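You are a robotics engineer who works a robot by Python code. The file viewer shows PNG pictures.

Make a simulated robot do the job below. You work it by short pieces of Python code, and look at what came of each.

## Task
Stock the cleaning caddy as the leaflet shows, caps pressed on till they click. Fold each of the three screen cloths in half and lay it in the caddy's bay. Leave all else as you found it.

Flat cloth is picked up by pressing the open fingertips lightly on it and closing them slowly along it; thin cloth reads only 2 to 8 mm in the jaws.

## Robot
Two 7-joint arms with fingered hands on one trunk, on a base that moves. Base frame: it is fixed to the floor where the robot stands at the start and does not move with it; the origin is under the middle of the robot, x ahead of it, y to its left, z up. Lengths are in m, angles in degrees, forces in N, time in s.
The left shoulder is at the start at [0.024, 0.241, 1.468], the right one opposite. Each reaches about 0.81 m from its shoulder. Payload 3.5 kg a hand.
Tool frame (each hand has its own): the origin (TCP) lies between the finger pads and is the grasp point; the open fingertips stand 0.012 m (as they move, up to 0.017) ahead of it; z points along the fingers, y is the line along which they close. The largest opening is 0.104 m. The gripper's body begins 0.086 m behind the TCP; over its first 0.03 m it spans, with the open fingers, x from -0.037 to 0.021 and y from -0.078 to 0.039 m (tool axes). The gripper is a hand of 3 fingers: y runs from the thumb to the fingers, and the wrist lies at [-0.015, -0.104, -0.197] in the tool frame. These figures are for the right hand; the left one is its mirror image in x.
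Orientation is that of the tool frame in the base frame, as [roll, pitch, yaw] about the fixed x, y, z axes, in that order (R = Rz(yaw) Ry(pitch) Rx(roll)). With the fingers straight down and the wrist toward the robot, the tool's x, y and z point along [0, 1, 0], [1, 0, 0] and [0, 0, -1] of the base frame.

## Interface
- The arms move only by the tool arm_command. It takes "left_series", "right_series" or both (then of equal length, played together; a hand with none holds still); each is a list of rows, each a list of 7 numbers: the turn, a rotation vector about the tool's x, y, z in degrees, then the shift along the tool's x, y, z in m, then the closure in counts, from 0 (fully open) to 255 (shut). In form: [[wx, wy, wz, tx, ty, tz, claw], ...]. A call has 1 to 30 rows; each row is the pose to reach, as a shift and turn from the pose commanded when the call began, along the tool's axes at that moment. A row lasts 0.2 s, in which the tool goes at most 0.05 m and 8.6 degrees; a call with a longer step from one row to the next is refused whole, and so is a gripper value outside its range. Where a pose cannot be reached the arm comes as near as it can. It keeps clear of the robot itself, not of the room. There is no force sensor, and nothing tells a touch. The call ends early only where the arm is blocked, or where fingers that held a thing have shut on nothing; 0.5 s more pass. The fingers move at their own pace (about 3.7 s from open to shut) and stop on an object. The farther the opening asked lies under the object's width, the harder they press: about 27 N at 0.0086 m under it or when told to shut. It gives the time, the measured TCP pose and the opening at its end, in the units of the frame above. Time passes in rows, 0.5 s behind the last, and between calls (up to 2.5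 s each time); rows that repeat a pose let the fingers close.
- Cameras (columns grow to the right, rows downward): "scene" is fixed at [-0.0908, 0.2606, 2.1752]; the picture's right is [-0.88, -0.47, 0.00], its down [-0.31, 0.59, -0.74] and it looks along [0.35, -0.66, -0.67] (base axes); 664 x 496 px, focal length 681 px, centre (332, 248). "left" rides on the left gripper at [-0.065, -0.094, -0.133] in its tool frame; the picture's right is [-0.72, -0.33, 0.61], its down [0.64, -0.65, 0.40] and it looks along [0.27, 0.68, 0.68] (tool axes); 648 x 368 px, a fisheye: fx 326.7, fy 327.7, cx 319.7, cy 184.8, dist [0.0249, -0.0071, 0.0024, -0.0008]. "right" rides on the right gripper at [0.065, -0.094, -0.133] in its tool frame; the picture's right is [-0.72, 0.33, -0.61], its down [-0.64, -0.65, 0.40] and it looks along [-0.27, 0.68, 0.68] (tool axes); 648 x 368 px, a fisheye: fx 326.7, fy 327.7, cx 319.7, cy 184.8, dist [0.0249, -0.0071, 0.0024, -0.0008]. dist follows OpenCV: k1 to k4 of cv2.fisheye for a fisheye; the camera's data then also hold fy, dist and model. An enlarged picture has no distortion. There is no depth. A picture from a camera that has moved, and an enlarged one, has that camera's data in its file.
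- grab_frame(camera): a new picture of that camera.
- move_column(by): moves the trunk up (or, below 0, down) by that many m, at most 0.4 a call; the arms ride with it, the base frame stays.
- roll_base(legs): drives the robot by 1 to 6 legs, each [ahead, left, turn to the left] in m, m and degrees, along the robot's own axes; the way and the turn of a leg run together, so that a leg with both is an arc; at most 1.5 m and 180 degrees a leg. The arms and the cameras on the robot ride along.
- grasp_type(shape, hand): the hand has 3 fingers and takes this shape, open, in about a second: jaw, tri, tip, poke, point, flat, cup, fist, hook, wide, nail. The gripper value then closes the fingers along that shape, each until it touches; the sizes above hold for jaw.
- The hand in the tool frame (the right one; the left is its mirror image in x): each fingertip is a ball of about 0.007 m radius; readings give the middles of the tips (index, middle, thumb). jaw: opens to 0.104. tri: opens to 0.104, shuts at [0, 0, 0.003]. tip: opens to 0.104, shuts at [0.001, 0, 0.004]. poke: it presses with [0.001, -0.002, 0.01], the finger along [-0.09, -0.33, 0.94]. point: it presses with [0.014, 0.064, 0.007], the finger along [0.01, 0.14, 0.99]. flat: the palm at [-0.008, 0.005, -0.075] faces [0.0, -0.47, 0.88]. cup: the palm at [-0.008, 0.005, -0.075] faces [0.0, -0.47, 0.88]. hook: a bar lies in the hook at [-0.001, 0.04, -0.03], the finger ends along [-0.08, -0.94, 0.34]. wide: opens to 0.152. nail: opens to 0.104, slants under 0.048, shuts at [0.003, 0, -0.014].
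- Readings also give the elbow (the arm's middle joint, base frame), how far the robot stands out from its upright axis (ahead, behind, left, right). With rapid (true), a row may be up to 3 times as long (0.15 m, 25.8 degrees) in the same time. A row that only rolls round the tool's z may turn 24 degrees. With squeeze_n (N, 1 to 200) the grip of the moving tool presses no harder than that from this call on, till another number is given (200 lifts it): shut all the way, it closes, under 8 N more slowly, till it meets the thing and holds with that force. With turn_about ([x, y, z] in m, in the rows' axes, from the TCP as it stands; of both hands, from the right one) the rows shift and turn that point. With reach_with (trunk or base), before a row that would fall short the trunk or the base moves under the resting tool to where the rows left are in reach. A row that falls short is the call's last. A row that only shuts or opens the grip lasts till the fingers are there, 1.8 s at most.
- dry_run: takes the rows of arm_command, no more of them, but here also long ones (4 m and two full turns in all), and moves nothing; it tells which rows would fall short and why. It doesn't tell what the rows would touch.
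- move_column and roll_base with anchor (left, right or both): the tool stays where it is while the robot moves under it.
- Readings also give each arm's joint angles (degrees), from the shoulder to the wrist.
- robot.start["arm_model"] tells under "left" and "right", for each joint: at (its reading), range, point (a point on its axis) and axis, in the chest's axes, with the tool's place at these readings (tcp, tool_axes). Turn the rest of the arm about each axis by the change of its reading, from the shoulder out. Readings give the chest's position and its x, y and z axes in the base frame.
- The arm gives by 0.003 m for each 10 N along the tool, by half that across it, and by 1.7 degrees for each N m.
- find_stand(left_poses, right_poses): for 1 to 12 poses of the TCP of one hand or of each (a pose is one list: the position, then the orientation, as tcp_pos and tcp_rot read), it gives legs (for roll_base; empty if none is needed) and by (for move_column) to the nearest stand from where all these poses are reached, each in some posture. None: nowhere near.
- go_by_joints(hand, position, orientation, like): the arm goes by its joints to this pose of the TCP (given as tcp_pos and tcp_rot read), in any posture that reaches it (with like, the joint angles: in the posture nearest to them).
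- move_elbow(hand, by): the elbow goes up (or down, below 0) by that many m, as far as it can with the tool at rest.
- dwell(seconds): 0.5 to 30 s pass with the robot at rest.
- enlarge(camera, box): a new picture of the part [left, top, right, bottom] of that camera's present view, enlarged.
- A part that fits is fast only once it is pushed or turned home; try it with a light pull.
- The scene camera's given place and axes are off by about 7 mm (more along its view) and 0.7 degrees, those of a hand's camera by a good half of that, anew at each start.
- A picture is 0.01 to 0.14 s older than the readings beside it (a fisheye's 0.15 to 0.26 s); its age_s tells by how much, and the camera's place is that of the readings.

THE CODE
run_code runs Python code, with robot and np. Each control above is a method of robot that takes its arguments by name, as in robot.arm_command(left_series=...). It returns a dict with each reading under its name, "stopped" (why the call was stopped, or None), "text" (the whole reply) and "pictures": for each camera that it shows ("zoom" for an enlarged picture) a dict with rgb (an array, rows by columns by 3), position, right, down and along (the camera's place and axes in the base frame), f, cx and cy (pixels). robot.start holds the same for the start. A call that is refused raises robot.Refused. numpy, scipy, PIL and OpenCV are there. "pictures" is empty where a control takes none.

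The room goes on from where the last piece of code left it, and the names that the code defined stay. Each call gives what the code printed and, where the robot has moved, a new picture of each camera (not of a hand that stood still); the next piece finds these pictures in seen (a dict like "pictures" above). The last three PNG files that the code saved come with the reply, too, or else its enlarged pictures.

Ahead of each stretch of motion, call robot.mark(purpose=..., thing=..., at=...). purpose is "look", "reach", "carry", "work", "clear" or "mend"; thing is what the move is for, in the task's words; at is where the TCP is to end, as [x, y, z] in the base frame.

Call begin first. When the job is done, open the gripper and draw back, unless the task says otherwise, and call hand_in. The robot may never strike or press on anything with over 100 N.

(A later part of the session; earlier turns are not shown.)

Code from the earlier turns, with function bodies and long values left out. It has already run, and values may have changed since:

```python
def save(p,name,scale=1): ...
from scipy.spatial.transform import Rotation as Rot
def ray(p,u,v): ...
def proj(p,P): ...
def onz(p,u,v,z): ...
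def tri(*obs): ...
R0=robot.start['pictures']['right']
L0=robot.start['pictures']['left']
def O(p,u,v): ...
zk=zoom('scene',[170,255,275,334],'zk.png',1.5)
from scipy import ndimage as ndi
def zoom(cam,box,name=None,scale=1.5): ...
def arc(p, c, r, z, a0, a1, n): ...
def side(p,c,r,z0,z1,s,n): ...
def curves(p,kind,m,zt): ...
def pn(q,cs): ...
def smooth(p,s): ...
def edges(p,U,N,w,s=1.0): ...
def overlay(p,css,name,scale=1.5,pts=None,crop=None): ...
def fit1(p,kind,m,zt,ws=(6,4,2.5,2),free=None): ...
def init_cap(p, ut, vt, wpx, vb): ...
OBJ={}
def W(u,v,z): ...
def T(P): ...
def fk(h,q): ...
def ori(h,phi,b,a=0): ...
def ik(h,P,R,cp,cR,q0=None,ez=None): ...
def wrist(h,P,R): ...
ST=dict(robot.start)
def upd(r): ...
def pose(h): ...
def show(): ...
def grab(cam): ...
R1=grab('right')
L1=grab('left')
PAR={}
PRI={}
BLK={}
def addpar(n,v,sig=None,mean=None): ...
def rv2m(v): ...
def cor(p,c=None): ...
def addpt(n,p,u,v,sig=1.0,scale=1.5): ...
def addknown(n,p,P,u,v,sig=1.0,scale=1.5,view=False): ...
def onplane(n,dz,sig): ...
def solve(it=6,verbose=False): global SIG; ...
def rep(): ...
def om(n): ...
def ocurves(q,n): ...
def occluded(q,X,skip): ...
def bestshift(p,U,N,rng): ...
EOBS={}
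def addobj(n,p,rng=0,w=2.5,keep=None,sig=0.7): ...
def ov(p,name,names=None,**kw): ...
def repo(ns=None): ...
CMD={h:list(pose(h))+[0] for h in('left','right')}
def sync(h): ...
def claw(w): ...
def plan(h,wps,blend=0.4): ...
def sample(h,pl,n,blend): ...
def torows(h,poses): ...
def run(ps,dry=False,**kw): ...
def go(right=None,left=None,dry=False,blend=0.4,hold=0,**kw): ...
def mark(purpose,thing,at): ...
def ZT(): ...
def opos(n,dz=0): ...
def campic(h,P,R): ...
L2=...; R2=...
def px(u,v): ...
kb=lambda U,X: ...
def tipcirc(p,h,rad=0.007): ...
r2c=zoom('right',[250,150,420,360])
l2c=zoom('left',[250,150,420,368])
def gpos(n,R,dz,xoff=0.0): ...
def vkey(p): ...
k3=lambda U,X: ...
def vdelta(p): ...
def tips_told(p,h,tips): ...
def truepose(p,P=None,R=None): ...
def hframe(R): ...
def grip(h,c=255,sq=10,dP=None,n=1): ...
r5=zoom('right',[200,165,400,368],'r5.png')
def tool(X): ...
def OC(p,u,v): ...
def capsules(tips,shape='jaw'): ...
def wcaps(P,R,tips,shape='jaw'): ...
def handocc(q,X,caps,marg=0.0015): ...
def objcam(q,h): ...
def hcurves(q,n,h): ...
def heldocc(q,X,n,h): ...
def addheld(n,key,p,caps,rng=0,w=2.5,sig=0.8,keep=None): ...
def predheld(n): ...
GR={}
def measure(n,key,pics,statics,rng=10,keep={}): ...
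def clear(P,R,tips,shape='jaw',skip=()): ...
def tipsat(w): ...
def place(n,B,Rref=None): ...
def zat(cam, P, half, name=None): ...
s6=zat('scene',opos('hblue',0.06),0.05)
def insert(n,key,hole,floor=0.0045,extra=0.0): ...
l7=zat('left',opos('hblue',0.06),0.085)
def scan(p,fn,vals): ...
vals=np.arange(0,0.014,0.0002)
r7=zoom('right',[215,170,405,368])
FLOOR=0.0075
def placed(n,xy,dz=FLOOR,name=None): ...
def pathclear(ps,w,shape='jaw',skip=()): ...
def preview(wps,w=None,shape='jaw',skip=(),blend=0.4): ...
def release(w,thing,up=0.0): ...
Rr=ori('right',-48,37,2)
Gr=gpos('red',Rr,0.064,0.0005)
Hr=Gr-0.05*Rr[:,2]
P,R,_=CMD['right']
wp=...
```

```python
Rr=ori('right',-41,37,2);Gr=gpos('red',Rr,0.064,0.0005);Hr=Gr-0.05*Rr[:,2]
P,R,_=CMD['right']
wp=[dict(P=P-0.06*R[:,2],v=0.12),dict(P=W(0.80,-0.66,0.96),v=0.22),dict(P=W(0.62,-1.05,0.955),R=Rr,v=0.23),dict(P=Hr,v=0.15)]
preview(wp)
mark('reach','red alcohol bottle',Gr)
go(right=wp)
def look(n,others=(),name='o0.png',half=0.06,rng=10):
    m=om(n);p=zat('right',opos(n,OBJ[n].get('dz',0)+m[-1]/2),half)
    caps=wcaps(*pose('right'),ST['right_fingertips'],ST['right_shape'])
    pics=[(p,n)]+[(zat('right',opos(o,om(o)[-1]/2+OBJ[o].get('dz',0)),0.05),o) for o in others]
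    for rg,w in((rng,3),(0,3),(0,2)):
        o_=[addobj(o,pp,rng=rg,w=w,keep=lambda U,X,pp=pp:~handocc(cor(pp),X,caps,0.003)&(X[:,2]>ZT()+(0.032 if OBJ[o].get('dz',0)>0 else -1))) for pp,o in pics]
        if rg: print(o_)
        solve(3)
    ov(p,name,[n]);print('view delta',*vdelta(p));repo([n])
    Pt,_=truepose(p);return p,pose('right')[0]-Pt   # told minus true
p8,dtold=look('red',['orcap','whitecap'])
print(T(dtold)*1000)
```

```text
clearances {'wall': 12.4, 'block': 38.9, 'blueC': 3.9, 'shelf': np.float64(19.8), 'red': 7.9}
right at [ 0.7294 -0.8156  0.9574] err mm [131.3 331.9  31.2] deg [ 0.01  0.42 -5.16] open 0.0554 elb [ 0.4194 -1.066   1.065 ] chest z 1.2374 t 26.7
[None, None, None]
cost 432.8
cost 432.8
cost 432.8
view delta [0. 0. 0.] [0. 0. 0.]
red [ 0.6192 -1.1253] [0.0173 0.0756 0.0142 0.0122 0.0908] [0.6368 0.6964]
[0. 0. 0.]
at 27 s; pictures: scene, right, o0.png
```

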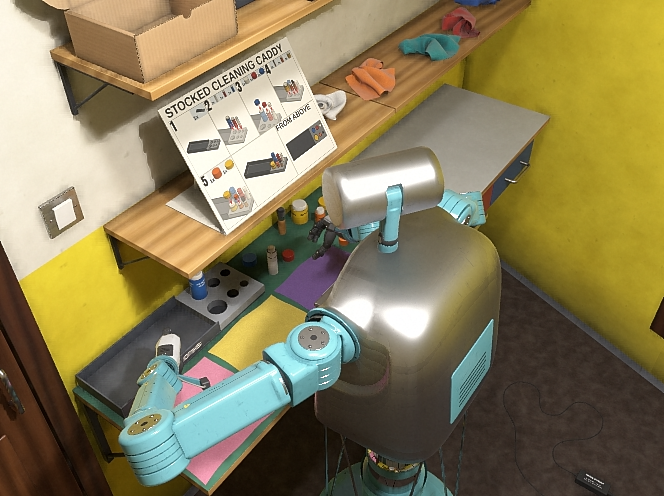

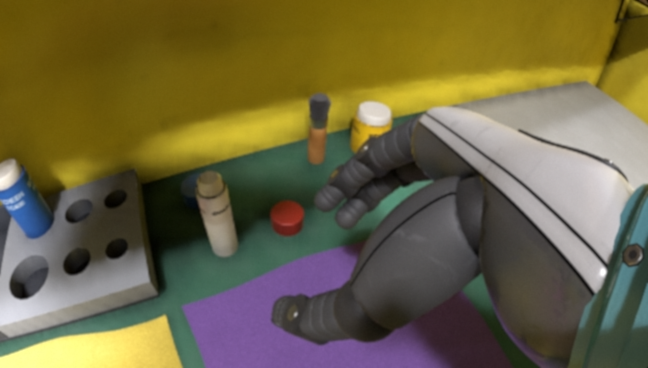

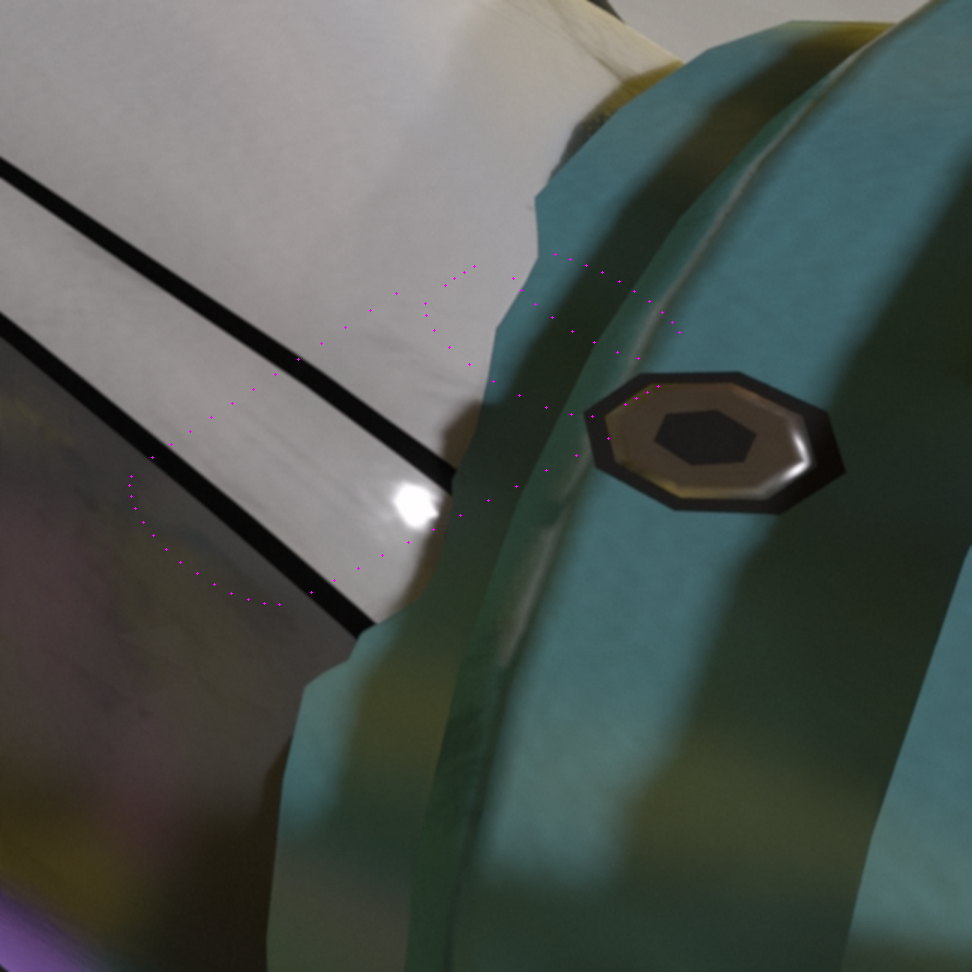

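```python
print({k_:v for k_,v in ST.items() if k_ not in('arm_model',)})
def run(ps,dry=False,**kw):
    n=len(next(iter(ps.values())));r=None
    if dry:
        idx=np.unique(np.linspace(0,n-1,min(n,30)).astype(int))
        r=robot.dry_run(**{h+'_series':torows(h,[p[i] for i in idx]) for h,p in ps.items()})
        r['ok']='every row is in reach' in r['text']
        if not r['ok']: print(n,'rows:',r['text'])
        return r
    for i in range(0,n,30):
        r=upd(robot.arm_command(**{h+'_series':torows(h,p[i:i+30]) for h,p in ps.items()},**kw))
        for h,p in ps.items(): CMD[h]=list(p[min(i+30,n)-1])
        extra=[l for l in r['text'].split('\n') if not l.startswith(('t:','left_','right_','trunk travel','robot x','stands out','chest'))]
        if extra: print('NOTE',extra)
        if r.get('stopped') or any(np.linalg.norm(pose(h)[0]-CMD[h][0])>0.025 for h in ps):
            print(r['text'])
            for h in ps: sync(h)
            raise RuntimeError('ended short')
    for h in ps:
        P,R=pose(h);print(h,'at',T(P),'err mm',np.round(T(P-CMD[h][0])*1000,1),'deg',np.round(T(np.degrees(Rot.from_matrix(R@CMD[h][1].T).as_rotvec())),2),'open',ST[h+'_opening'],'elb',T(ST[h+'_elbow']),'chest z',ST['chest position'][2],'t',ST['t'])
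    return r
def sgo(**kw):
    k2={k_:v for k_,v in kw.items() if k_ in('right','left','blend','hold')}
    if not go(dry=True,**k2)['ok']: raise RuntimeError('not in reach')
    return go(**kw)
sync('right')
wp=[dict(P=W(0.62,-1.05,0.955),R=Rr,v=0.23),dict(P=Hr,v=0.15)]
print(go(right=wp,dry=True)['ok'])
wp=[dict(P=W(0.72,-0.98,0.955),R=Rr,v=0.2),dict(P=W(0.62,-1.12,0.95),v=0.2),dict(P=Hr,v=0.15)]
print(go(right=wp,dry=True)['ok'])
```

```text
{'stopped': None, 'text': 't: 0.0\nleft_tcp_pos: [0.2834, -0.0103, 0.9879]\nleft_tcp_rot: [-180.0, 0.0, 90.0]\nleft_opening: 0.1037\nleft_shape: jaw\nleft_fingertips: [[-0.006, 0.0583, 0.0029], [0.0105, 0.0595, 0.0041], [0.0006, -0.059, 0.0022]]\nleft_joint angles: [-3.3, 3.2, -55.2, 104.9, -31.6, -78.5, 55.4]\nleft_elbow: [0.02, 0.234, 1.165]\nright_tcp_pos: [0.3233, -0.3488, 1.0289]\nright_tcp_rot: [180.0, 0.1, 90.1]\nright_opening: 0.1037\nright_shape: jaw\nright_fingertips: [[0.0064, 0.0578, 0.0034], [-0.0104, 0.0585, 0.0041], [-0.0001, -0.0592, 0.003]]\nright_joint angles: [-25.3, 42.3, 0.4, 121.5, 22.7, -54.5, 25.1]\nright_elbow: [-0.048, -0.444, 1.255]\ntrunk travel left (down, up): [-0.562, 0.192]\nrobot x, y, heading: [-0.0005, 0.0022, -0.0]\nstands out: [0.4, 0.24, 0.31, 0.52]\nchest position: [0.0036, -0.0, 1.4681]\nchest axes: [[1.0, 0.0, -0.01], [0.0, 1.0, 0.0], [0.01, 0.0, 1.0]]', 't': 26.7, 'left_tcp_pos': [0.7073, -0.4329, 0.9347], 'left_tcp_rot': [158.0, 0.1, 40.0], 'left_opening': 0.1037, 'left_shape': 'jaw', 'left_fingertips': [[-0.006, 0.0583, 0.0029], [0.0105, 0.0595, 0.0041], [0.0006, -0.059, 0.0022]], 'left_joint angles': [97.5, 74.6, -124.5, 116.8, 16.6, -3.3, 59.2], 'left_elbow': [0.444, -0.117, 1.222], 'right_tcp_pos': [0.6088, -0.9092, 0.9574], 'right_tcp_rot': [177.9, -36.7, 37.1], 'right_opening': 0.0554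, 'right_shape': 'jaw', 'right_fingertips': [[0.006, 0.0349, 0.0038], [-0.0116, 0.0354, 0.0046], [-0.0003, -0.0358, 0.0033]], 'right_joint angles': [14.8, 57.6, -37.3, 143.9, 1.9, -84.2, 119.7], 'right_elbow': [0.267, -1.114, 1.065], 'trunk travel left (down, up)': [-0.332, 0.422], 'robot x, y, heading': [0.2233, -0.6157, -6.9], 'stands out': [0.52, 0.24, 0.6, 0.56], 'chest position': [0.2576, -0.6229, 1.2374], 'chest axes': [[0.987, -0.1225, -0.1038], [0.1231, 0.9924, -0.0002], [0.103, -0.0125, 0.9946]], 'pictures': {'scene': {'position': array([-0.0908,  0.2606,  2.1752]), 'right': array([-0.8839, -0.4677,  0.    ]), 'down': array([-0.3123,  0.5903, -0.7443]), 'along': array([ 0.3481, -0.6579, -0.6678]), 'f': 681.4, 'cx': 332.0, 'cy': 248.0, 'age_s': 0.096, 'rgb': array([[[244, 237, 217],
        [249, 241, 221],
        [248, 240, 221],
        ...,
        [195, 172,  45],
        [196, 173,  45],
        [196, 172,  45]],

       [[245, 237, 218],
        [246, 238, 218],
        [245, 237, 217],
        ...,
        [195, 172,  45],
        [195, 172,  45],
        [197, 173,  46]],

       [[245, 238, 218],
        [245, 238, 218],
        [244, 237, 217],
        ...,
        [196, 173,  45],
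        [196, 173,  46],
        [197, 175,  47]],

       ...,

       [[ 79,  45,  22],
        [ 83,  48,  25],
        [ 85,  48,  24],
        ...,
        [ 57,  46,  40],
        [ 55,  45,  39],
        [ 56,  47,  40]],

       [[ 75,  41,  20],
        [ 80,  45,  24],
        [ 84,  48,  25],
        ...,
        [ 55,  44,  37],
        [ 57,  47,  39],
        [ 61,  50,  43]],

       [[ 75,  41,  21],
        [ 77,  42,  22],
        [ 83,  46,  25],
        ...,
        [ 59,  48,  40],
        [ 63,  52,  44],
        [ 66,  53,  46]]], shape=(496, 664, 3), dtype=uint8), 'cam': 'scene'}, 'right': {'position': array([ 0.2298, -0.2848,  1.1606]), 'right': array([ 0.3274, -0.7187,  0.6134]), 'down': array([-0.6516, -0.6419, -0.4043]), 'along': array([ 0.6843, -0.2673, -0.6785]), 'f': 326.7, 'cx': 319.7, 'cy': 184.8, 'fy': 327.7, 'dist': array([ 0.0249, -0.0071,  0.0024, -0.0008]), 'model': 'fisheye', 'age_s': 0.159, 'rgb': array([[[112,  95,  25],
        [111,  96,  24],
        [111,  95,  24],
        ...,
        [ 94,  83,  55],
        [ 70,  59,  36],
        [ 36,  27,   9]],

       [[109,  93,  23],
        [109,  94,  23],
        [109,  94,  24],
        ...,
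        [101,  88,  60],
        [ 85,  73,  48],
        [ 55,  45,  24]],

       [[106,  91,  22],
        [106,  91,  22],
        [107,  92,  23],
        ...,
        [104,  92,  62],
        [ 94,  82,  54],
        [ 74,  64,  38]],

       ...,

       [[ 95, 129, 136],
        [ 83, 116, 123],
        [ 66,  97, 103],
        ...,
        [ 32,  47,  36],
        [ 31,  46,  34],
        [ 30,  44,  33]],

       [[ 62,  88,  93],
        [ 55,  80,  86],
        [ 52,  78,  84],
        ...,
        [ 32,  46,  35],
        [ 30,  44,  33],
        [ 27,  41,  30]],

       [[ 39,  58,  60],
        [ 43,  63,  67],
        [ 61,  84,  89],
        ...,
        [ 32,  47,  36],
        [ 28,  42,  31],
        [ 19,  32,  22]]], shape=(368, 648, 3), dtype=uint8), 'cam': 'right'}, 'left': {'position': array([ 0.1883, -0.0765,  1.1219]), 'right': array([-0.3262, -0.718 , -0.6149]), 'down': array([-0.6527,  0.6416, -0.403 ]), 'along': array([ 0.6839,  0.2699, -0.6779]), 'f': 326.7, 'cx': 319.7, 'cy': 184.8, 'fy': 327.7, 'dist': array([ 0.0249, -0.0071,  0.0024, -0.0008]), 'model': 'fisheye', 'age_s': 0.192, 'rgb': array([[[132,  86,  60],
        [130,  84,  58],
        [129,  82,  57],
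        ...,
        [ 49,  48,  52],
        [ 23,  21,  25],
        [  0,   0,   1]],

       [[126,  83,  60],
        [130,  87,  62],
        [133,  91,  64],
        ...,
        [ 50,  48,  51],
        [ 50,  47,  51],
        [ 10,  11,  13]],

       [[119,  78,  56],
        [123,  82,  58],
        [130,  86,  62],
        ...,
        [ 51,  50,  54],
        [ 52,  49,  52],
        [ 25,  20,  22]],

       ...,

       [[ 38,  55,  43],
        [ 40,  57,  44],
        [ 42,  56,  46],
        ...,
        [ 80,  73,  68],
        [ 82,  73,  69],
        [ 79,  70,  66]],

       [[ 34,  52,  43],
        [ 36,  54,  42],
        [ 39,  56,  44],
        ...,
        [ 86,  78,  74],
        [ 88,  74,  71],
        [ 81,  70,  68]],

       [[ 31,  46,  40],
        [ 39,  54,  48],
        [ 41,  61,  50],
        ...,
        [ 83,  74,  73],
        [ 81,  68,  68],
        [ 34,  25,  23]]], shape=(368, 648, 3), dtype=uint8), 'cam': 'left'}}, "left joints allow a turn about the tool's z of": [70.0, -90.0], "right joints allow a turn about the tool's z of": [60.0, -80.0], 'right hand out of reach, approached as far as the arm can': 'row 11 (row 11: joint 4 at its end (1 is at the shoulder); short by 0.021 m and 0.0 degrees)'}
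12 rows: right hand would fall short: row 1, 2, 3, 4, 5, 6, 7, 8 (row 1: joint 4 at its end (1 is at the shoulder); short by 0.008 m and 0.0 degrees; another posture of the arm reaches the last pose; with reach_with the robot looks for a place from which the rows are in reach)
right fingertips at the last pose, as now bent (base frame): [[0.46, -1.241, 0.93], [0.45, -1.251, 0.919], [0.41, -1.191, 0.924]]
False
True
at 27 s; pictures: scene
```

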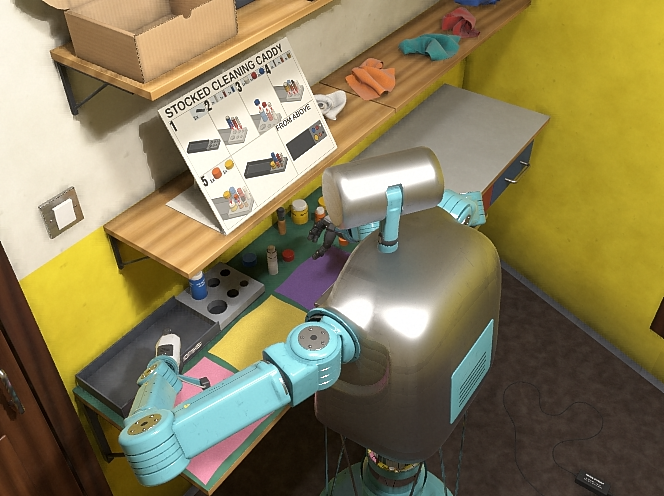

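```python
wp=[dict(P=W(0.71,-0.97,0.955),R=Rr,v=0.2),dict(P=W(0.62,-1.11,0.95),v=0.2),dict(P=Hr,v=0.15)]
if not go(right=wp,dry=True)['ok']: wp=[dict(P=W(0.72,-0.98,0.955),R=Rr,v=0.2),dict(P=W(0.62,-1.12,0.95),v=0.2),dict(P=Hr,v=0.15)]
preview(wp)
mark('reach','red alcohol bottle',Gr)
sgo(right=wp)
p8,dtold=look('red',['orcap','whitecap'])
print(T(dtold)*1000)
```

```text
clearances {'red': 16.6}
NOTE ["right joints allow a turn about the tool's z of: [70.0, -100.0]"]
right at [ 0.5966 -1.1474  0.9272] err mm [-1.5  0.1  1. ] deg [-0.26  0.11 -0.16] open 0.0554 elb [ 0.2184 -1.0872  1.236 ] chest z 1.2384 t 29.5
[(array([10.,  8.]), 37), (array([10., 10.]), 15), (array([10., 10.]), 15)]
cost 481.8
cost 477.8
cost 465.9
view delta [1.0412 1.1374 1.087 ] [ 0.0201 -0.062   0.0131]
red [ 0.6191 -1.1263] [0.0176 0.0754 0.0142 0.0123 0.0904] [0.6074 0.6022]
[-1.2032 -1.2076 -1.1708]
at 30 s; pictures: scene, right, o0.png
```

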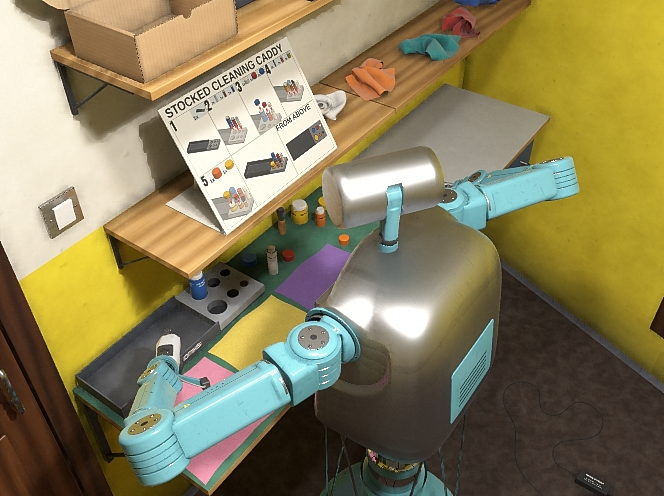

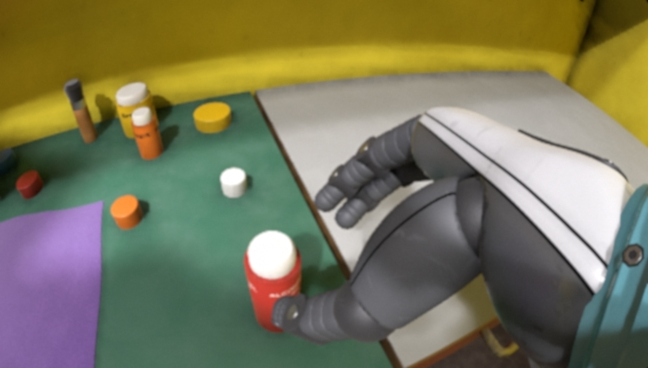

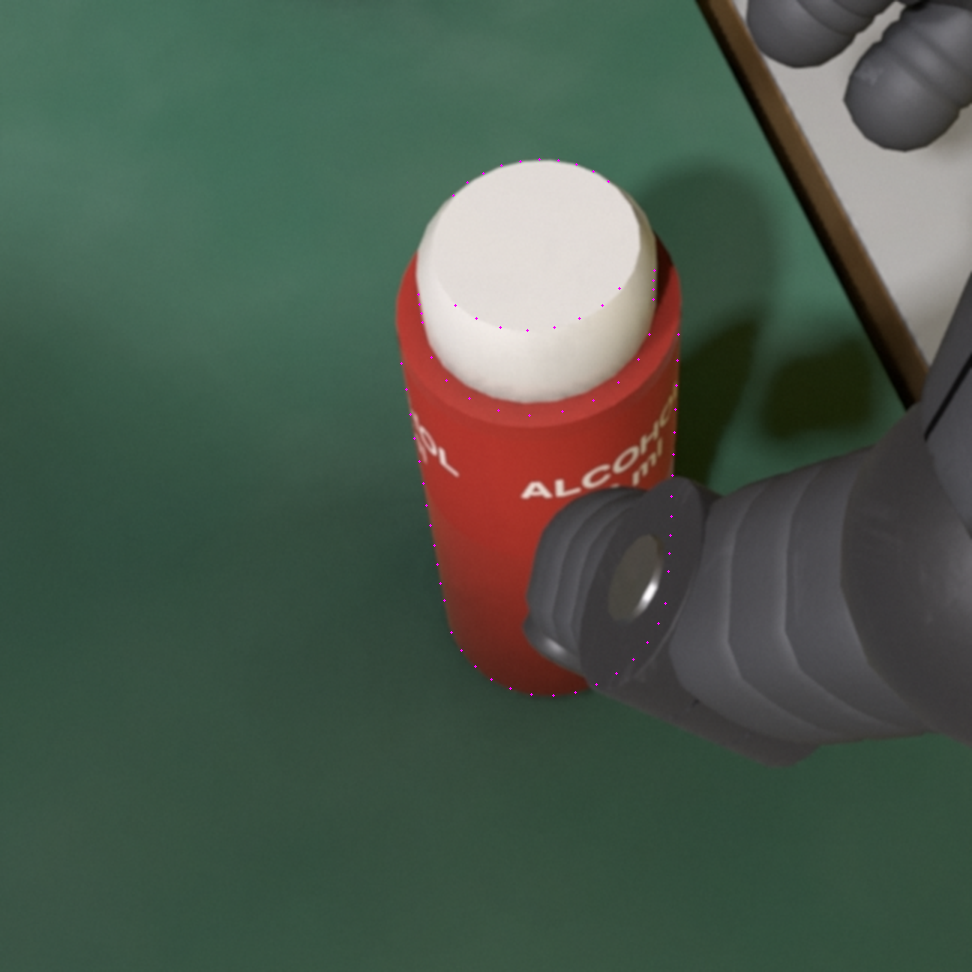

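```python
# drop the saturated matches, refit neck heights
for key in [k_ for k_ in BLK if k_[0]=='ob' and k_[1] in('orcap','whitecap') and EOBS[(k_[1],k_[2])][0]['vk']==p8['vk']]: del BLK[key]
for n in('red','white','orange','yellow'):
    PAR['o_'+n][3]=PAR['o_'+n][6]-0.012; m,s=PRI['o_'+n];m[3]=PAR['o_'+n][3];s[3]=0.0003
    for (nn,i),(p,kp,E) in list(EOBS.items()):
        if nn==n and ('ob',nn,i) in BLK and p is not p8: addobj(n,p,w=2,keep=kp)
def bestshift(p,U,N,rng):
    st=1 if rng<=12 else 2
    im=smooth(p,1.5)
    if ('g',) not in p: p[('g',)]=[a.astype(np.float32) for a in np.gradient(im,axis=(0,1))]
    gy,gx=p[('g',)]; Hh,Ww=im.shape[:2]
    sh=np.array([(a,b) for a in np.arange(-rng,rng+.1,st) for b in np.arange(-rng,rng+.1,st)])
    X=np.round(U[None]+sh[:,None]).astype(int); ins=(X[...,0]>=0)&(X[...,0]<Ww)&(X[...,1]>=0)&(X[...,1]<Hh)
    xi=np.clip(X[...,0],0,Ww-1);yi=np.clip(X[...,1],0,Hh-1)
    g=np.linalg.norm(gx[yi,xi]*N[None,:,0,None]+gy[yi,xi]*N[None,:,1,None],axis=-1)
    sc=(np.sqrt(g)*ins).sum(1); return sh[np.argmax(sc)]
def mm2px(p,P,mm): return int(np.ceil(mm*1e-3*p['f']/((P-p['position'])@p['along'])))
def look(n,others=(),name='o0.png',half=0.06,mm=3.5):
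    m=om(n);p=zat('right',opos(n,OBJ[n].get('dz',0)+m[-1]/2),half)
    caps=wcaps(*pose('right'),ST['right_fingertips'],ST['right_shape'])
    pics=[(p,n)]+[(zat('right',opos(o,om(o)[-1]/2+OBJ[o].get('dz',0)),0.08),o) for o in others]
    for rg,w in((1,3),(0,3),(0,2)):
        o_=[addobj(o,pp,rng=rg*mm2px(pp,opos(o),mm),w=w,keep=lambda U,X,pp=pp,o=o:~handocc(cor(pp),X,caps,0.003)&(X[:,2]>ZT()+(0.032 if OBJ[o].get('dz',0)>0 else -1))) for pp,o in pics]
        if rg: print(o_)
        solve(3)
    ov(p,name,[n]);print('view delta',*vdelta(p));repo([n])
    Pt,_=truepose(p);return p,pose('right')[0]-Pt
del BLK[('ob','red',id(p8))]
p8,dtold=look('red',['orcap','whitecap'])
print(T(dtold)*1000,'cmd-told',T(CMD['right'][0]-pose('right')[0])*1000)
d=robot.dry_run(right_series=[[0,0,0,0,0,0,CMD['right'][2]]]);print(d['text'])
P,R=pose('right');print(P+np.array(ST['right_fingertips'])@R.T)
```

```text
[(array([1., 1.]), 58), (array([ 5., -1.]), 44), (array([7., 1.]), 44)]
cost 434.9
cost 434.8
cost 428.3
view delta [0.8654 1.0216 0.8589] [ 0.0388 -0.1701  0.2862]
red [ 0.619  -1.1259] [0.0175 0.0786 0.0143 0.0123 0.0906] [0.6041 0.5953]
[-1.5026 -1.5767 -1.1024] cmd-told [ 1.5221 -0.0919 -1.0493]
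every row is in reach
right fingertips at the last pose, as now bent (base frame): [[0.46, -1.241, 0.93], [0.45, -1.251, 0.919], [0.41, -1.191, 0.924]]
[[ 0.4593 -1.241   0.929 ]
 [ 0.4495 -1.2506  0.9179]
 [ 0.4091 -1.1912  0.9231]]
at 30 s; pictures: scene, o0.png
```

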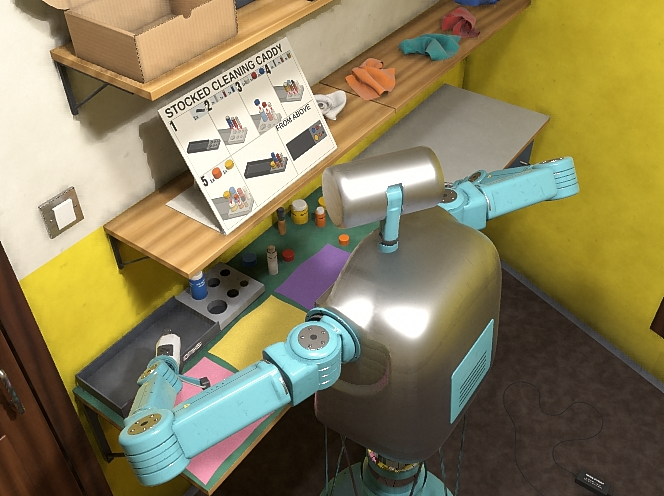

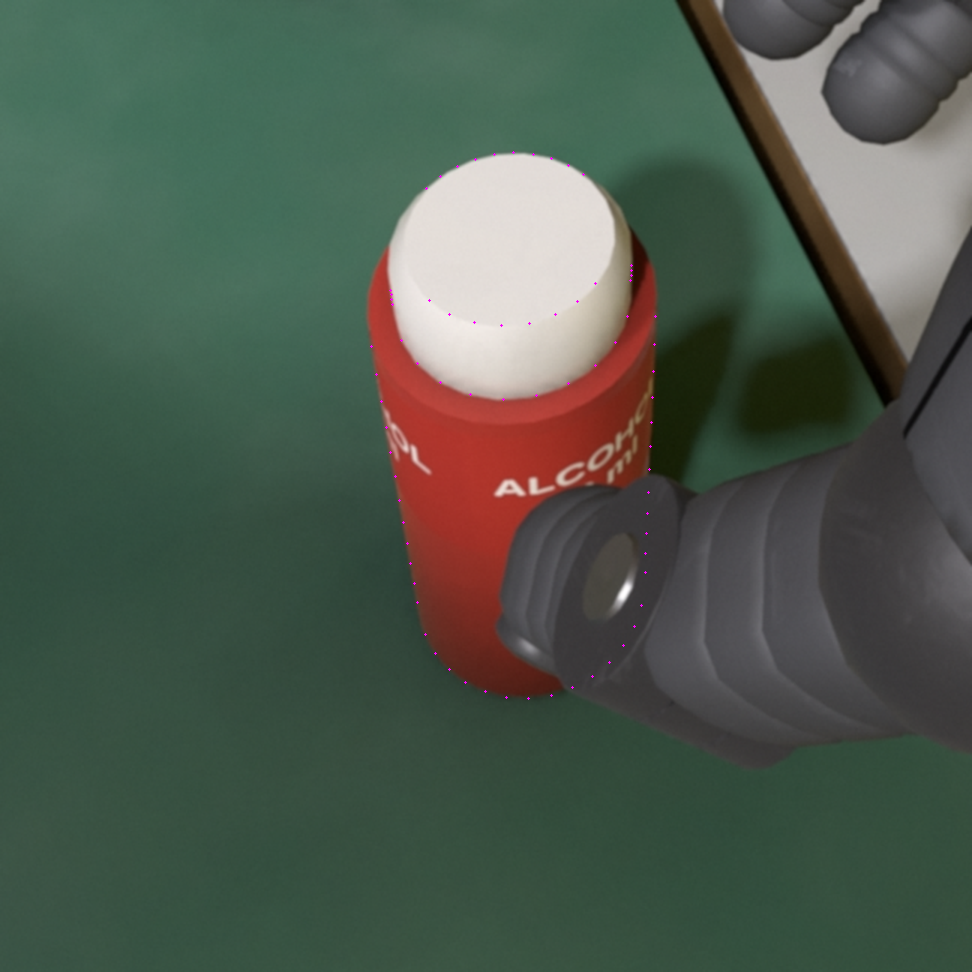

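```python
def rpy(a): return Rot.from_euler('xyz',a,degrees=True).as_matrix()
MT={}
for h,lst in(('right',[(R0,robot.start['right_tcp_pos'],robot.start['right_tcp_rot']),(R1,[0.4976,-1.0037,1.0293],[180.0,0.1,83.0]),(R2,W(0.652,-1.1001,0.9584),[177.6,-36.8,33.4]),(r5,W(0.8598,-0.5752,0.9446),[178.0,-37.1,33.3])]),('left',[(L0,robot.start['left_tcp_pos'],robot.start['left_tcp_rot']),(L1,[0.4998,-0.6629,0.9881],[-180,0,82.9]),(L2,W(0.7602,-0.3303,0.935),[158.0,0.1,40.4])])):
    ts=[];rs=[]
    for p,P,a in lst:
        vkey(p);R=rpy(a);ts.append(R.T@(p['position']-np.array(P)));rs.append(R.T@p['R'])
    print(h,np.array(ts),np.degrees(Rot.from_matrix(rs).as_rotvec()))
    MT[h]=(np.median(ts,0),Rot.from_matrix(rs).mean().as_matrix())
def told(p):
    vkey(p);t,Rm=MT[p['cam']];R=p['R']@Rm.T;return p['position']-R@t,R
def fresh(h='right'):
    P,R=told(grab(h));ST[h+'_tcp_pos']=P;ST[h+'_tcp_rot']=Rot.from_matrix(R).as_euler('xyz',degrees=True);return P,R
print(T(pose('right')[0]),T(told(p8)[0]),np.degrees(Rot.from_matrix(told(p8)[1]@pose('right')[1].T).as_rotvec()))
```

```text
right [[ 0.0639 -0.0934 -0.1318]
 [ 0.0641 -0.0932 -0.1315]
 [ 0.0648 -0.093  -0.1314]
 [ 0.0645 -0.0931 -0.1316]] [[-38.7358  47.9752 134.4262]
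 [-38.7533  47.9838 134.4002]
 [-38.7932  47.7843 134.4682]
 [-38.7561  47.8635 134.4157]]
left [[-0.0662 -0.0951 -0.134 ]
 [-0.0663 -0.0949 -0.134 ]
 [-0.066  -0.0935 -0.1339]] [[ -38.9803  -47.8822 -134.3092]
 [ -39.0036  -47.8712 -134.341 ]
 [ -38.7721  -47.8737 -134.2826]]
[ 0.5966 -1.1474  0.9272] [ 0.5967 -1.1474  0.9273] [-0.0208 -0.0242 -0.054 ]
at 30 s; pictures: none, as the robot has not moved
```

```python
for h,lst in(('right',[(R0,robot.start['right_tcp_pos'],robot.start['right_tcp_rot']),(R1,[0.4976,-1.0037,1.0293],[180.0,0.1,83.0])]),('left',[(L0,robot.start['left_tcp_pos'],robot.start['left_tcp_rot']),(L1,[0.4998,-0.6629,0.9881],[-180,0,82.9])])):
    MT[h]=(np.mean([rpy(a).T@(p['position']-np.array(P)) for p,P,a in lst],0),Rot.from_matrix([rpy(a).T@p['R'] for p,P,a in lst]).mean().as_matrix())
Ph,Rh=told(r2c)
addknown('ri',r2c,Ph+Rh@np.array([0.0061,0.0406,0.0045]),452,188,sig=3)
addknown('rm',r2c,Ph+Rh@np.array([-0.0109,0.0402,0.0044]),533,258,sig=3)
Ph,Rh=told(l2c)
addknown('li',l2c,Ph+Rh@np.array([-0.006,0.0583,0.0029]),351,102,sig=4)
addknown('lm',l2c,Ph+Rh@np.array([0.0105,0.0595,0.0041]),285,169,sig=4)
solve(4);rep()
def true_now(p): return truepose(p,*told(p))
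def pick(n,p,R,dz,w,thing,xoff=0.0005,yoff=0.0,sq=10,v=0.08):
    Pt,Rt=true_now(p);Hf=hframe(R);G=opos(n,dz)-Hf@np.array([xoff,yoff,0])
    P,Rc,c=CMD['right'];Gc=P+(G-Pt)
    mark('reach',thing,G)
    go(right=[dict(P=Gc,c=claw(w),v=v)])
    return G
Gr=pick('red',p8,Rr,0.064,0.047,'red alcohol bottle')
p9,_=look('red',half=0.05,mm=2)
def offs(n,p):
    Pt,Rt=true_now(p);Hf=hframe(Rt);o=Hf.T@(opos(n,OBJ[n].get('dz',0))-Pt);print('obj base rel TCP (x,y,z) mm',o*1000);return o,Hf
o,Hf=offs('red',p9)
```

```text
cost 428.4
scene [ -5.1999   4.4475 -10.1586] [ 0.0926 -0.5307  0.1742] +- [1.5411 1.1425 1.5839] [0.0332 0.0463 0.0369]
right [-1.8984 -1.3916  2.5152] [-0.2745 -0.4642  0.1798] +- [0.3723 0.3712 0.8635] [0.0494 0.0564 0.0567]
left [ 0.8937  1.426  -6.906 ] [0.3645 0.2357 0.3351] +- [0.5748 0.5006 0.8882] [0.0665 0.0657 0.0599]
zt [0.8219] [0.0007]
NOTE ["right joints allow a turn about the tool's z of: [180.0, -90.0]"]
right at [ 0.6177 -1.1288  0.8851] err mm [-0.9 -0.9  1.4] deg [-0.26  0.12 -0.26] open 0.047 elb [ 0.2388 -1.0954  1.205 ] chest z 1.2384 t 31.0
[(array([-7.,  2.]), 44)]
cost 433.5
cost 436.0
cost 432.8
view delta [-0.4355 -0.4803  0.5383] [-0.0468 -0.0068 -0.0219]
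red [ 0.6193 -1.1255] [0.0175 0.0786 0.0143 0.0122 0.0906] [0.5931 0.5699]
obj base rel TCP (x,y,z) mm [  3.9828  -1.2019 -63.8313]
at 31 s; pictures: scene, right, o0.png
```

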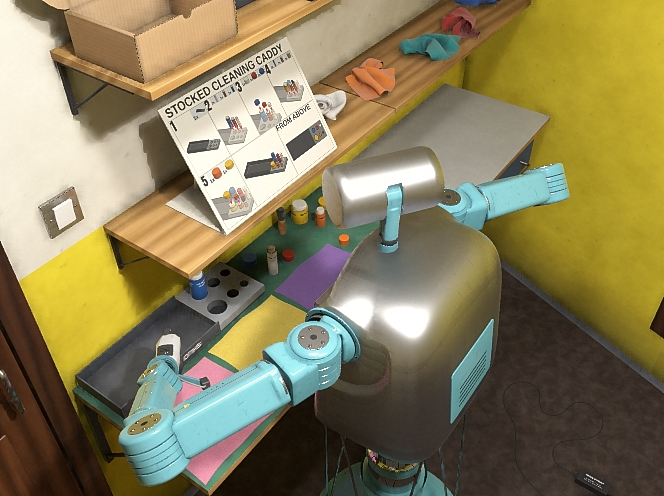

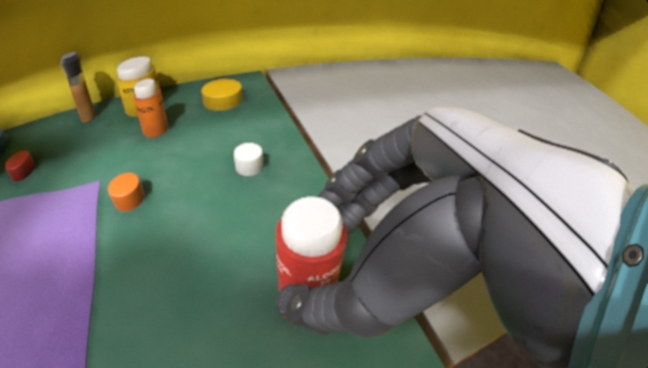

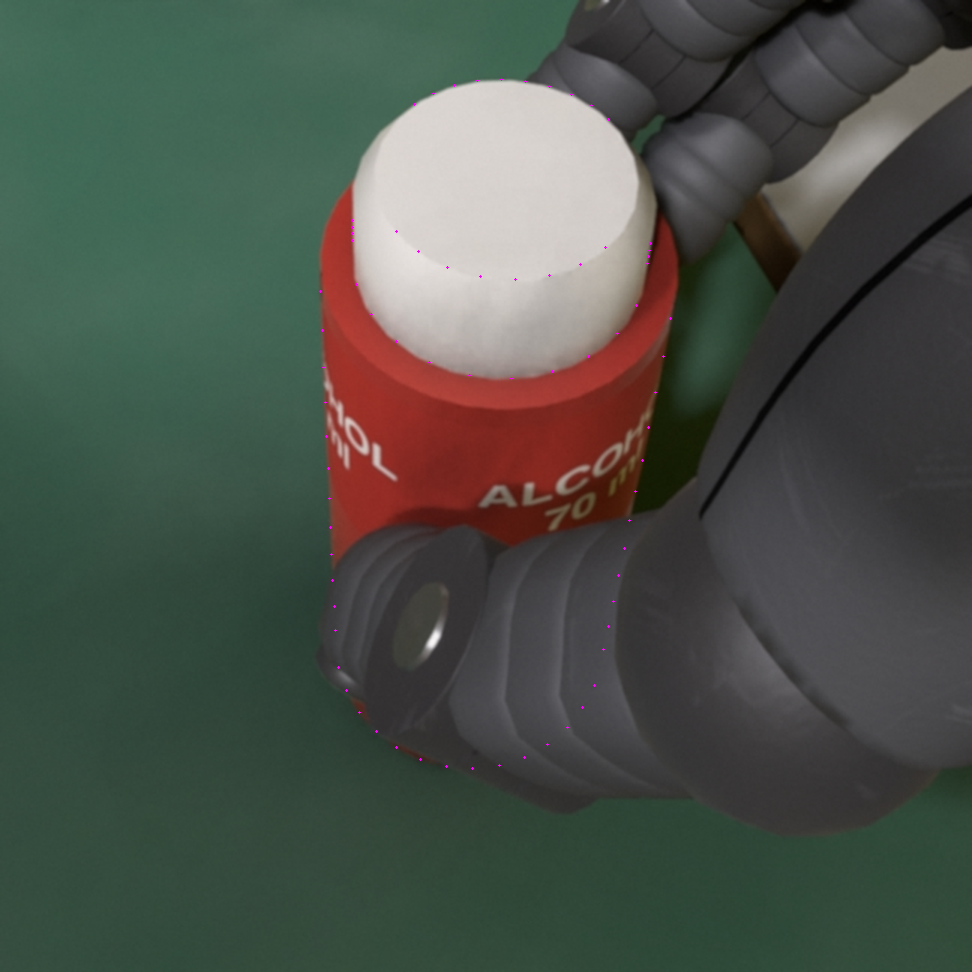

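```python
def close_on(n,p,xoff=0.0005,yoff=-0.0005,sq=10,dz=None):
    o,Hf=offs(n,p);d=Hf@np.array([o[0]-xoff,o[1]-yoff,0 if dz is None else o[2]+dz])
    P,R,c=CMD['right'];Pt,Rt=true_now(p)
    ps=([(P+d,R,c)]*(2 if np.linalg.norm(d)>0.002 else 1) if np.linalg.norm(d)>0.0005 else [])
    if not ps: d=d*0
    run({'right':ps+[(P+d,R,255)]},squeeze_n=sq)
    GR[n]=(Rt.T@(opos(n,OBJ[n].get('dz',0))-(Pt+d)),Rt.T@np.array([0,0,1.]));OBJ[n]['gone']=True
    print(ST['right_fingertips'])
mark('reach','red alcohol bottle',Gr)
close_on('red',p9)
p10=zoom('right',[230,170,400,368]);ov(p10,'o0.png',['red'])
```

```text
obj base rel TCP (x,y,z) mm [  3.9828  -1.2019 -63.8313]
NOTE ["right joints allow a turn about the tool's z of: [180.0, -90.0]"]
right at [ 0.6189 -1.1251  0.8854] err mm [-1.5 -0.3  1.7] deg [-0.34  0.18 -0.16] open 0.0289 elb [ 0.2399 -1.0963  1.207 ] chest z 1.2384 t 33.2
[[0.0064, 0.0197, 0.0042], [-0.012, 0.0201, 0.004], [0.0006, -0.0229, 0.003]]
at 33 s; pictures: scene, right, o0.png
```

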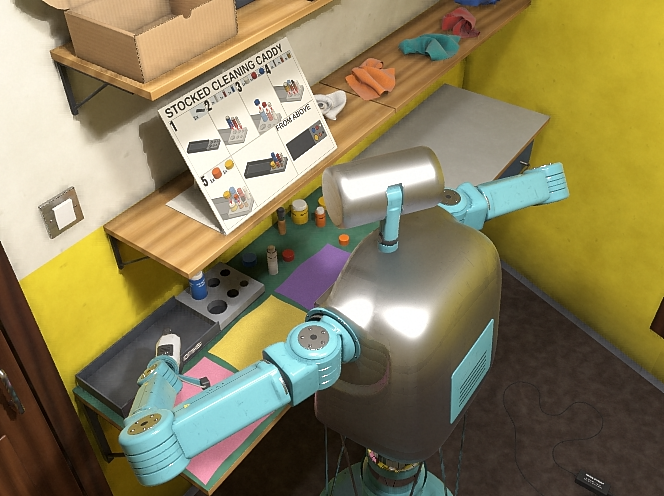

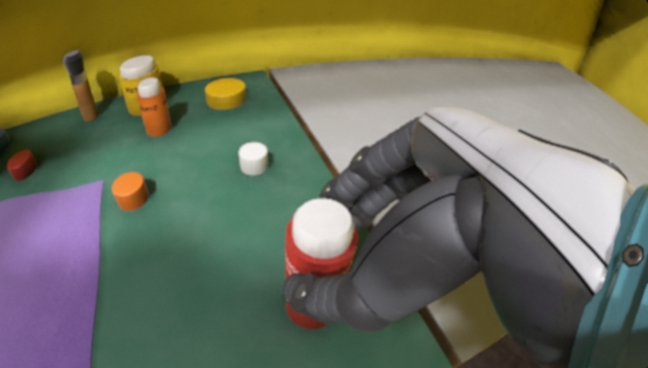

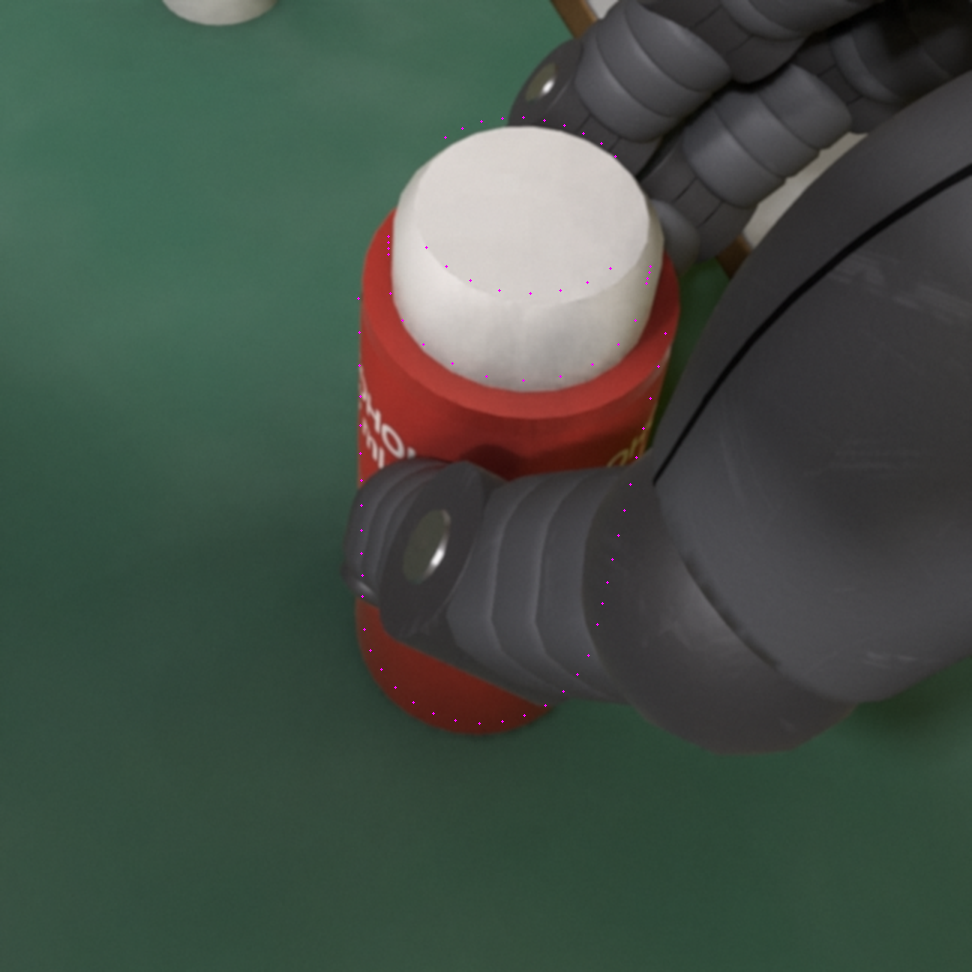

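```python
P0=CMD['right'][0].copy();zc_=P0[2]+0.044
wp=[dict(P=P0+[0,0,0.035],v=0.12),dict(P=W(0.75,-0.95,zc_),v=0.22),dict(P=W(0.775,-0.72,zc_),v=0.22),dict(P=W(0.85,-0.64,zc_),v=0.18)]
preview(wp,0.035)
mark('carry','red alcohol bottle',opos('hred',FLOOR+0.064))
sgo(right=wp);print(ST['right_joint angles'])
```

```text
clearances {}
NOTE ["right joints allow a turn about the tool's z of: [90.0, -90.0]"]
right at [ 0.8495 -0.6407  0.9265] err mm [-0.5 -0.7 -1.2] deg [-0.41  0.24 -0.16] open 0.0294 elb [ 0.6241 -0.9342  1.127 ] chest z 1.2374 t 37.1
[73.6, 28.1, -95.7, 107.8, 13.7, -82.5, 144.7]
at 37 s; pictures: scene, right
```

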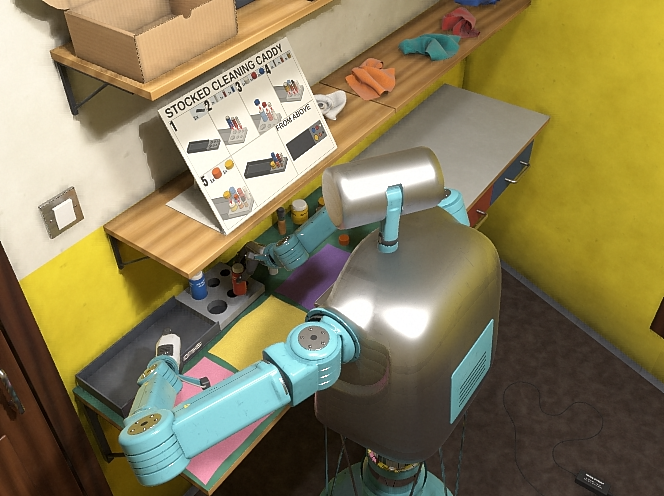

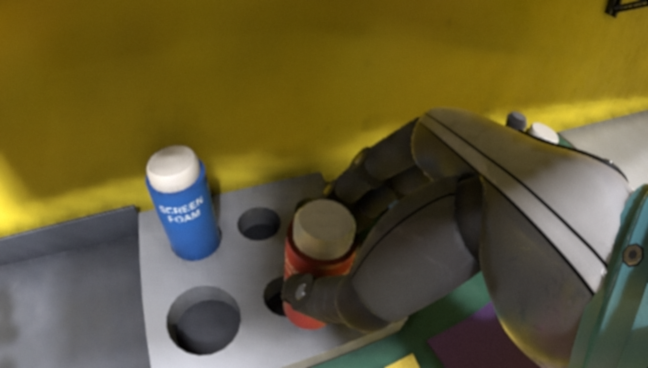

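```python
mark('carry','red alcohol bottle',opos('hred',FLOOR+0.064))
r=upd(robot.move_elbow(hand='right',by=-0.12));show()
fresh()
d=robot.dry_run(right_series=[[0,0,0,0,0,0,255]]);print(d['text'])
print(CMD['right'][0]+np.array(ST['right_fingertips'])@CMD['right'][1].T)
def views(n,half=0.075):
    fresh();h=predheld(n);c=h[:3]+[0,0,om(n)[-1]/2]
    return [zoom('right',[205,165,405,368]),zat('left',c,half),zat('scene',c,0.05)]
def notshelf(p):
    def kp(U,X):
        o=T(cor(p)['position']);d=T(X)-o;ok=np.ones(len(X),bool)
        for z in(1.175,1.2):
            S=o+d*((z-o[2])/d[:,2])[:,None];ok&=~((S[:,0]>0.717)&(S[:,1]<-0.38))
        return ok
    return kp
vs=views('red')
measure('red','h_red1',vs[:2],{'right':['hred','horange','hyellow'],'left':['hyellow','horange','blueC']},rng=12)
```

```text
left T [ 0.7605 -0.3307  0.9349] rot [158.1, 0.1, 40.0] open 0.1037 q [97.7, 74.6, -124.7, 116.8, 16.5, -3.3, 59.3] elb [ 0.456  -0.0541  1.222 ]
right T [ 0.8496 -0.6413  0.9259] rot [177.4, -36.4, 42.3] open 0.0294 q [42.7, 21.7, -58.6, 107.8, -3.7, -85.3, 113.7] elb [ 0.5516 -0.9071  1.012 ]
t 38.5 base [0.2233, -0.6158, -6.9] chest [ 0.3417 -0.5813  1.2372] [0.58, 0.24, 0.6, 0.4]
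every row is in reach
right fingertips at the last pose, as now bent (base frame): [[0.771, -0.763, 0.927], [0.761, -0.772, 0.917], [0.739, -0.734, 0.923]]
[[ 0.7713 -0.7619  0.9289]
 [ 0.7607 -0.7722  0.918 ]
 [ 0.7394 -0.7334  0.9249]]
[('right', (array([12.,  6.]), 44)), ('hred', (array([1., 0.]), 36)), ('horange', (array([0., 0.]), 16)), ('hyellow', (array([2., 0.]), 19)), ('left', (array([ 3., -5.]), 55)), ('hyellow', (array([ 1., -1.]), 7)), ('horange', (array([ 0., -1.]), 30)), ('blueC', (array([-3., -5.]), 4))]
cost 487.7
cost 483.0
cost 460.7
base [ 0.8488 -0.6392  0.8624] above table 0.0405 tilt(axis lean u,v deg) [-0.7961 -1.5131] sig [0.5374 0.5118 0.5975] [0.1381 0.119 ]
at 38 s; pictures: scene, o0.png, o1.png
```

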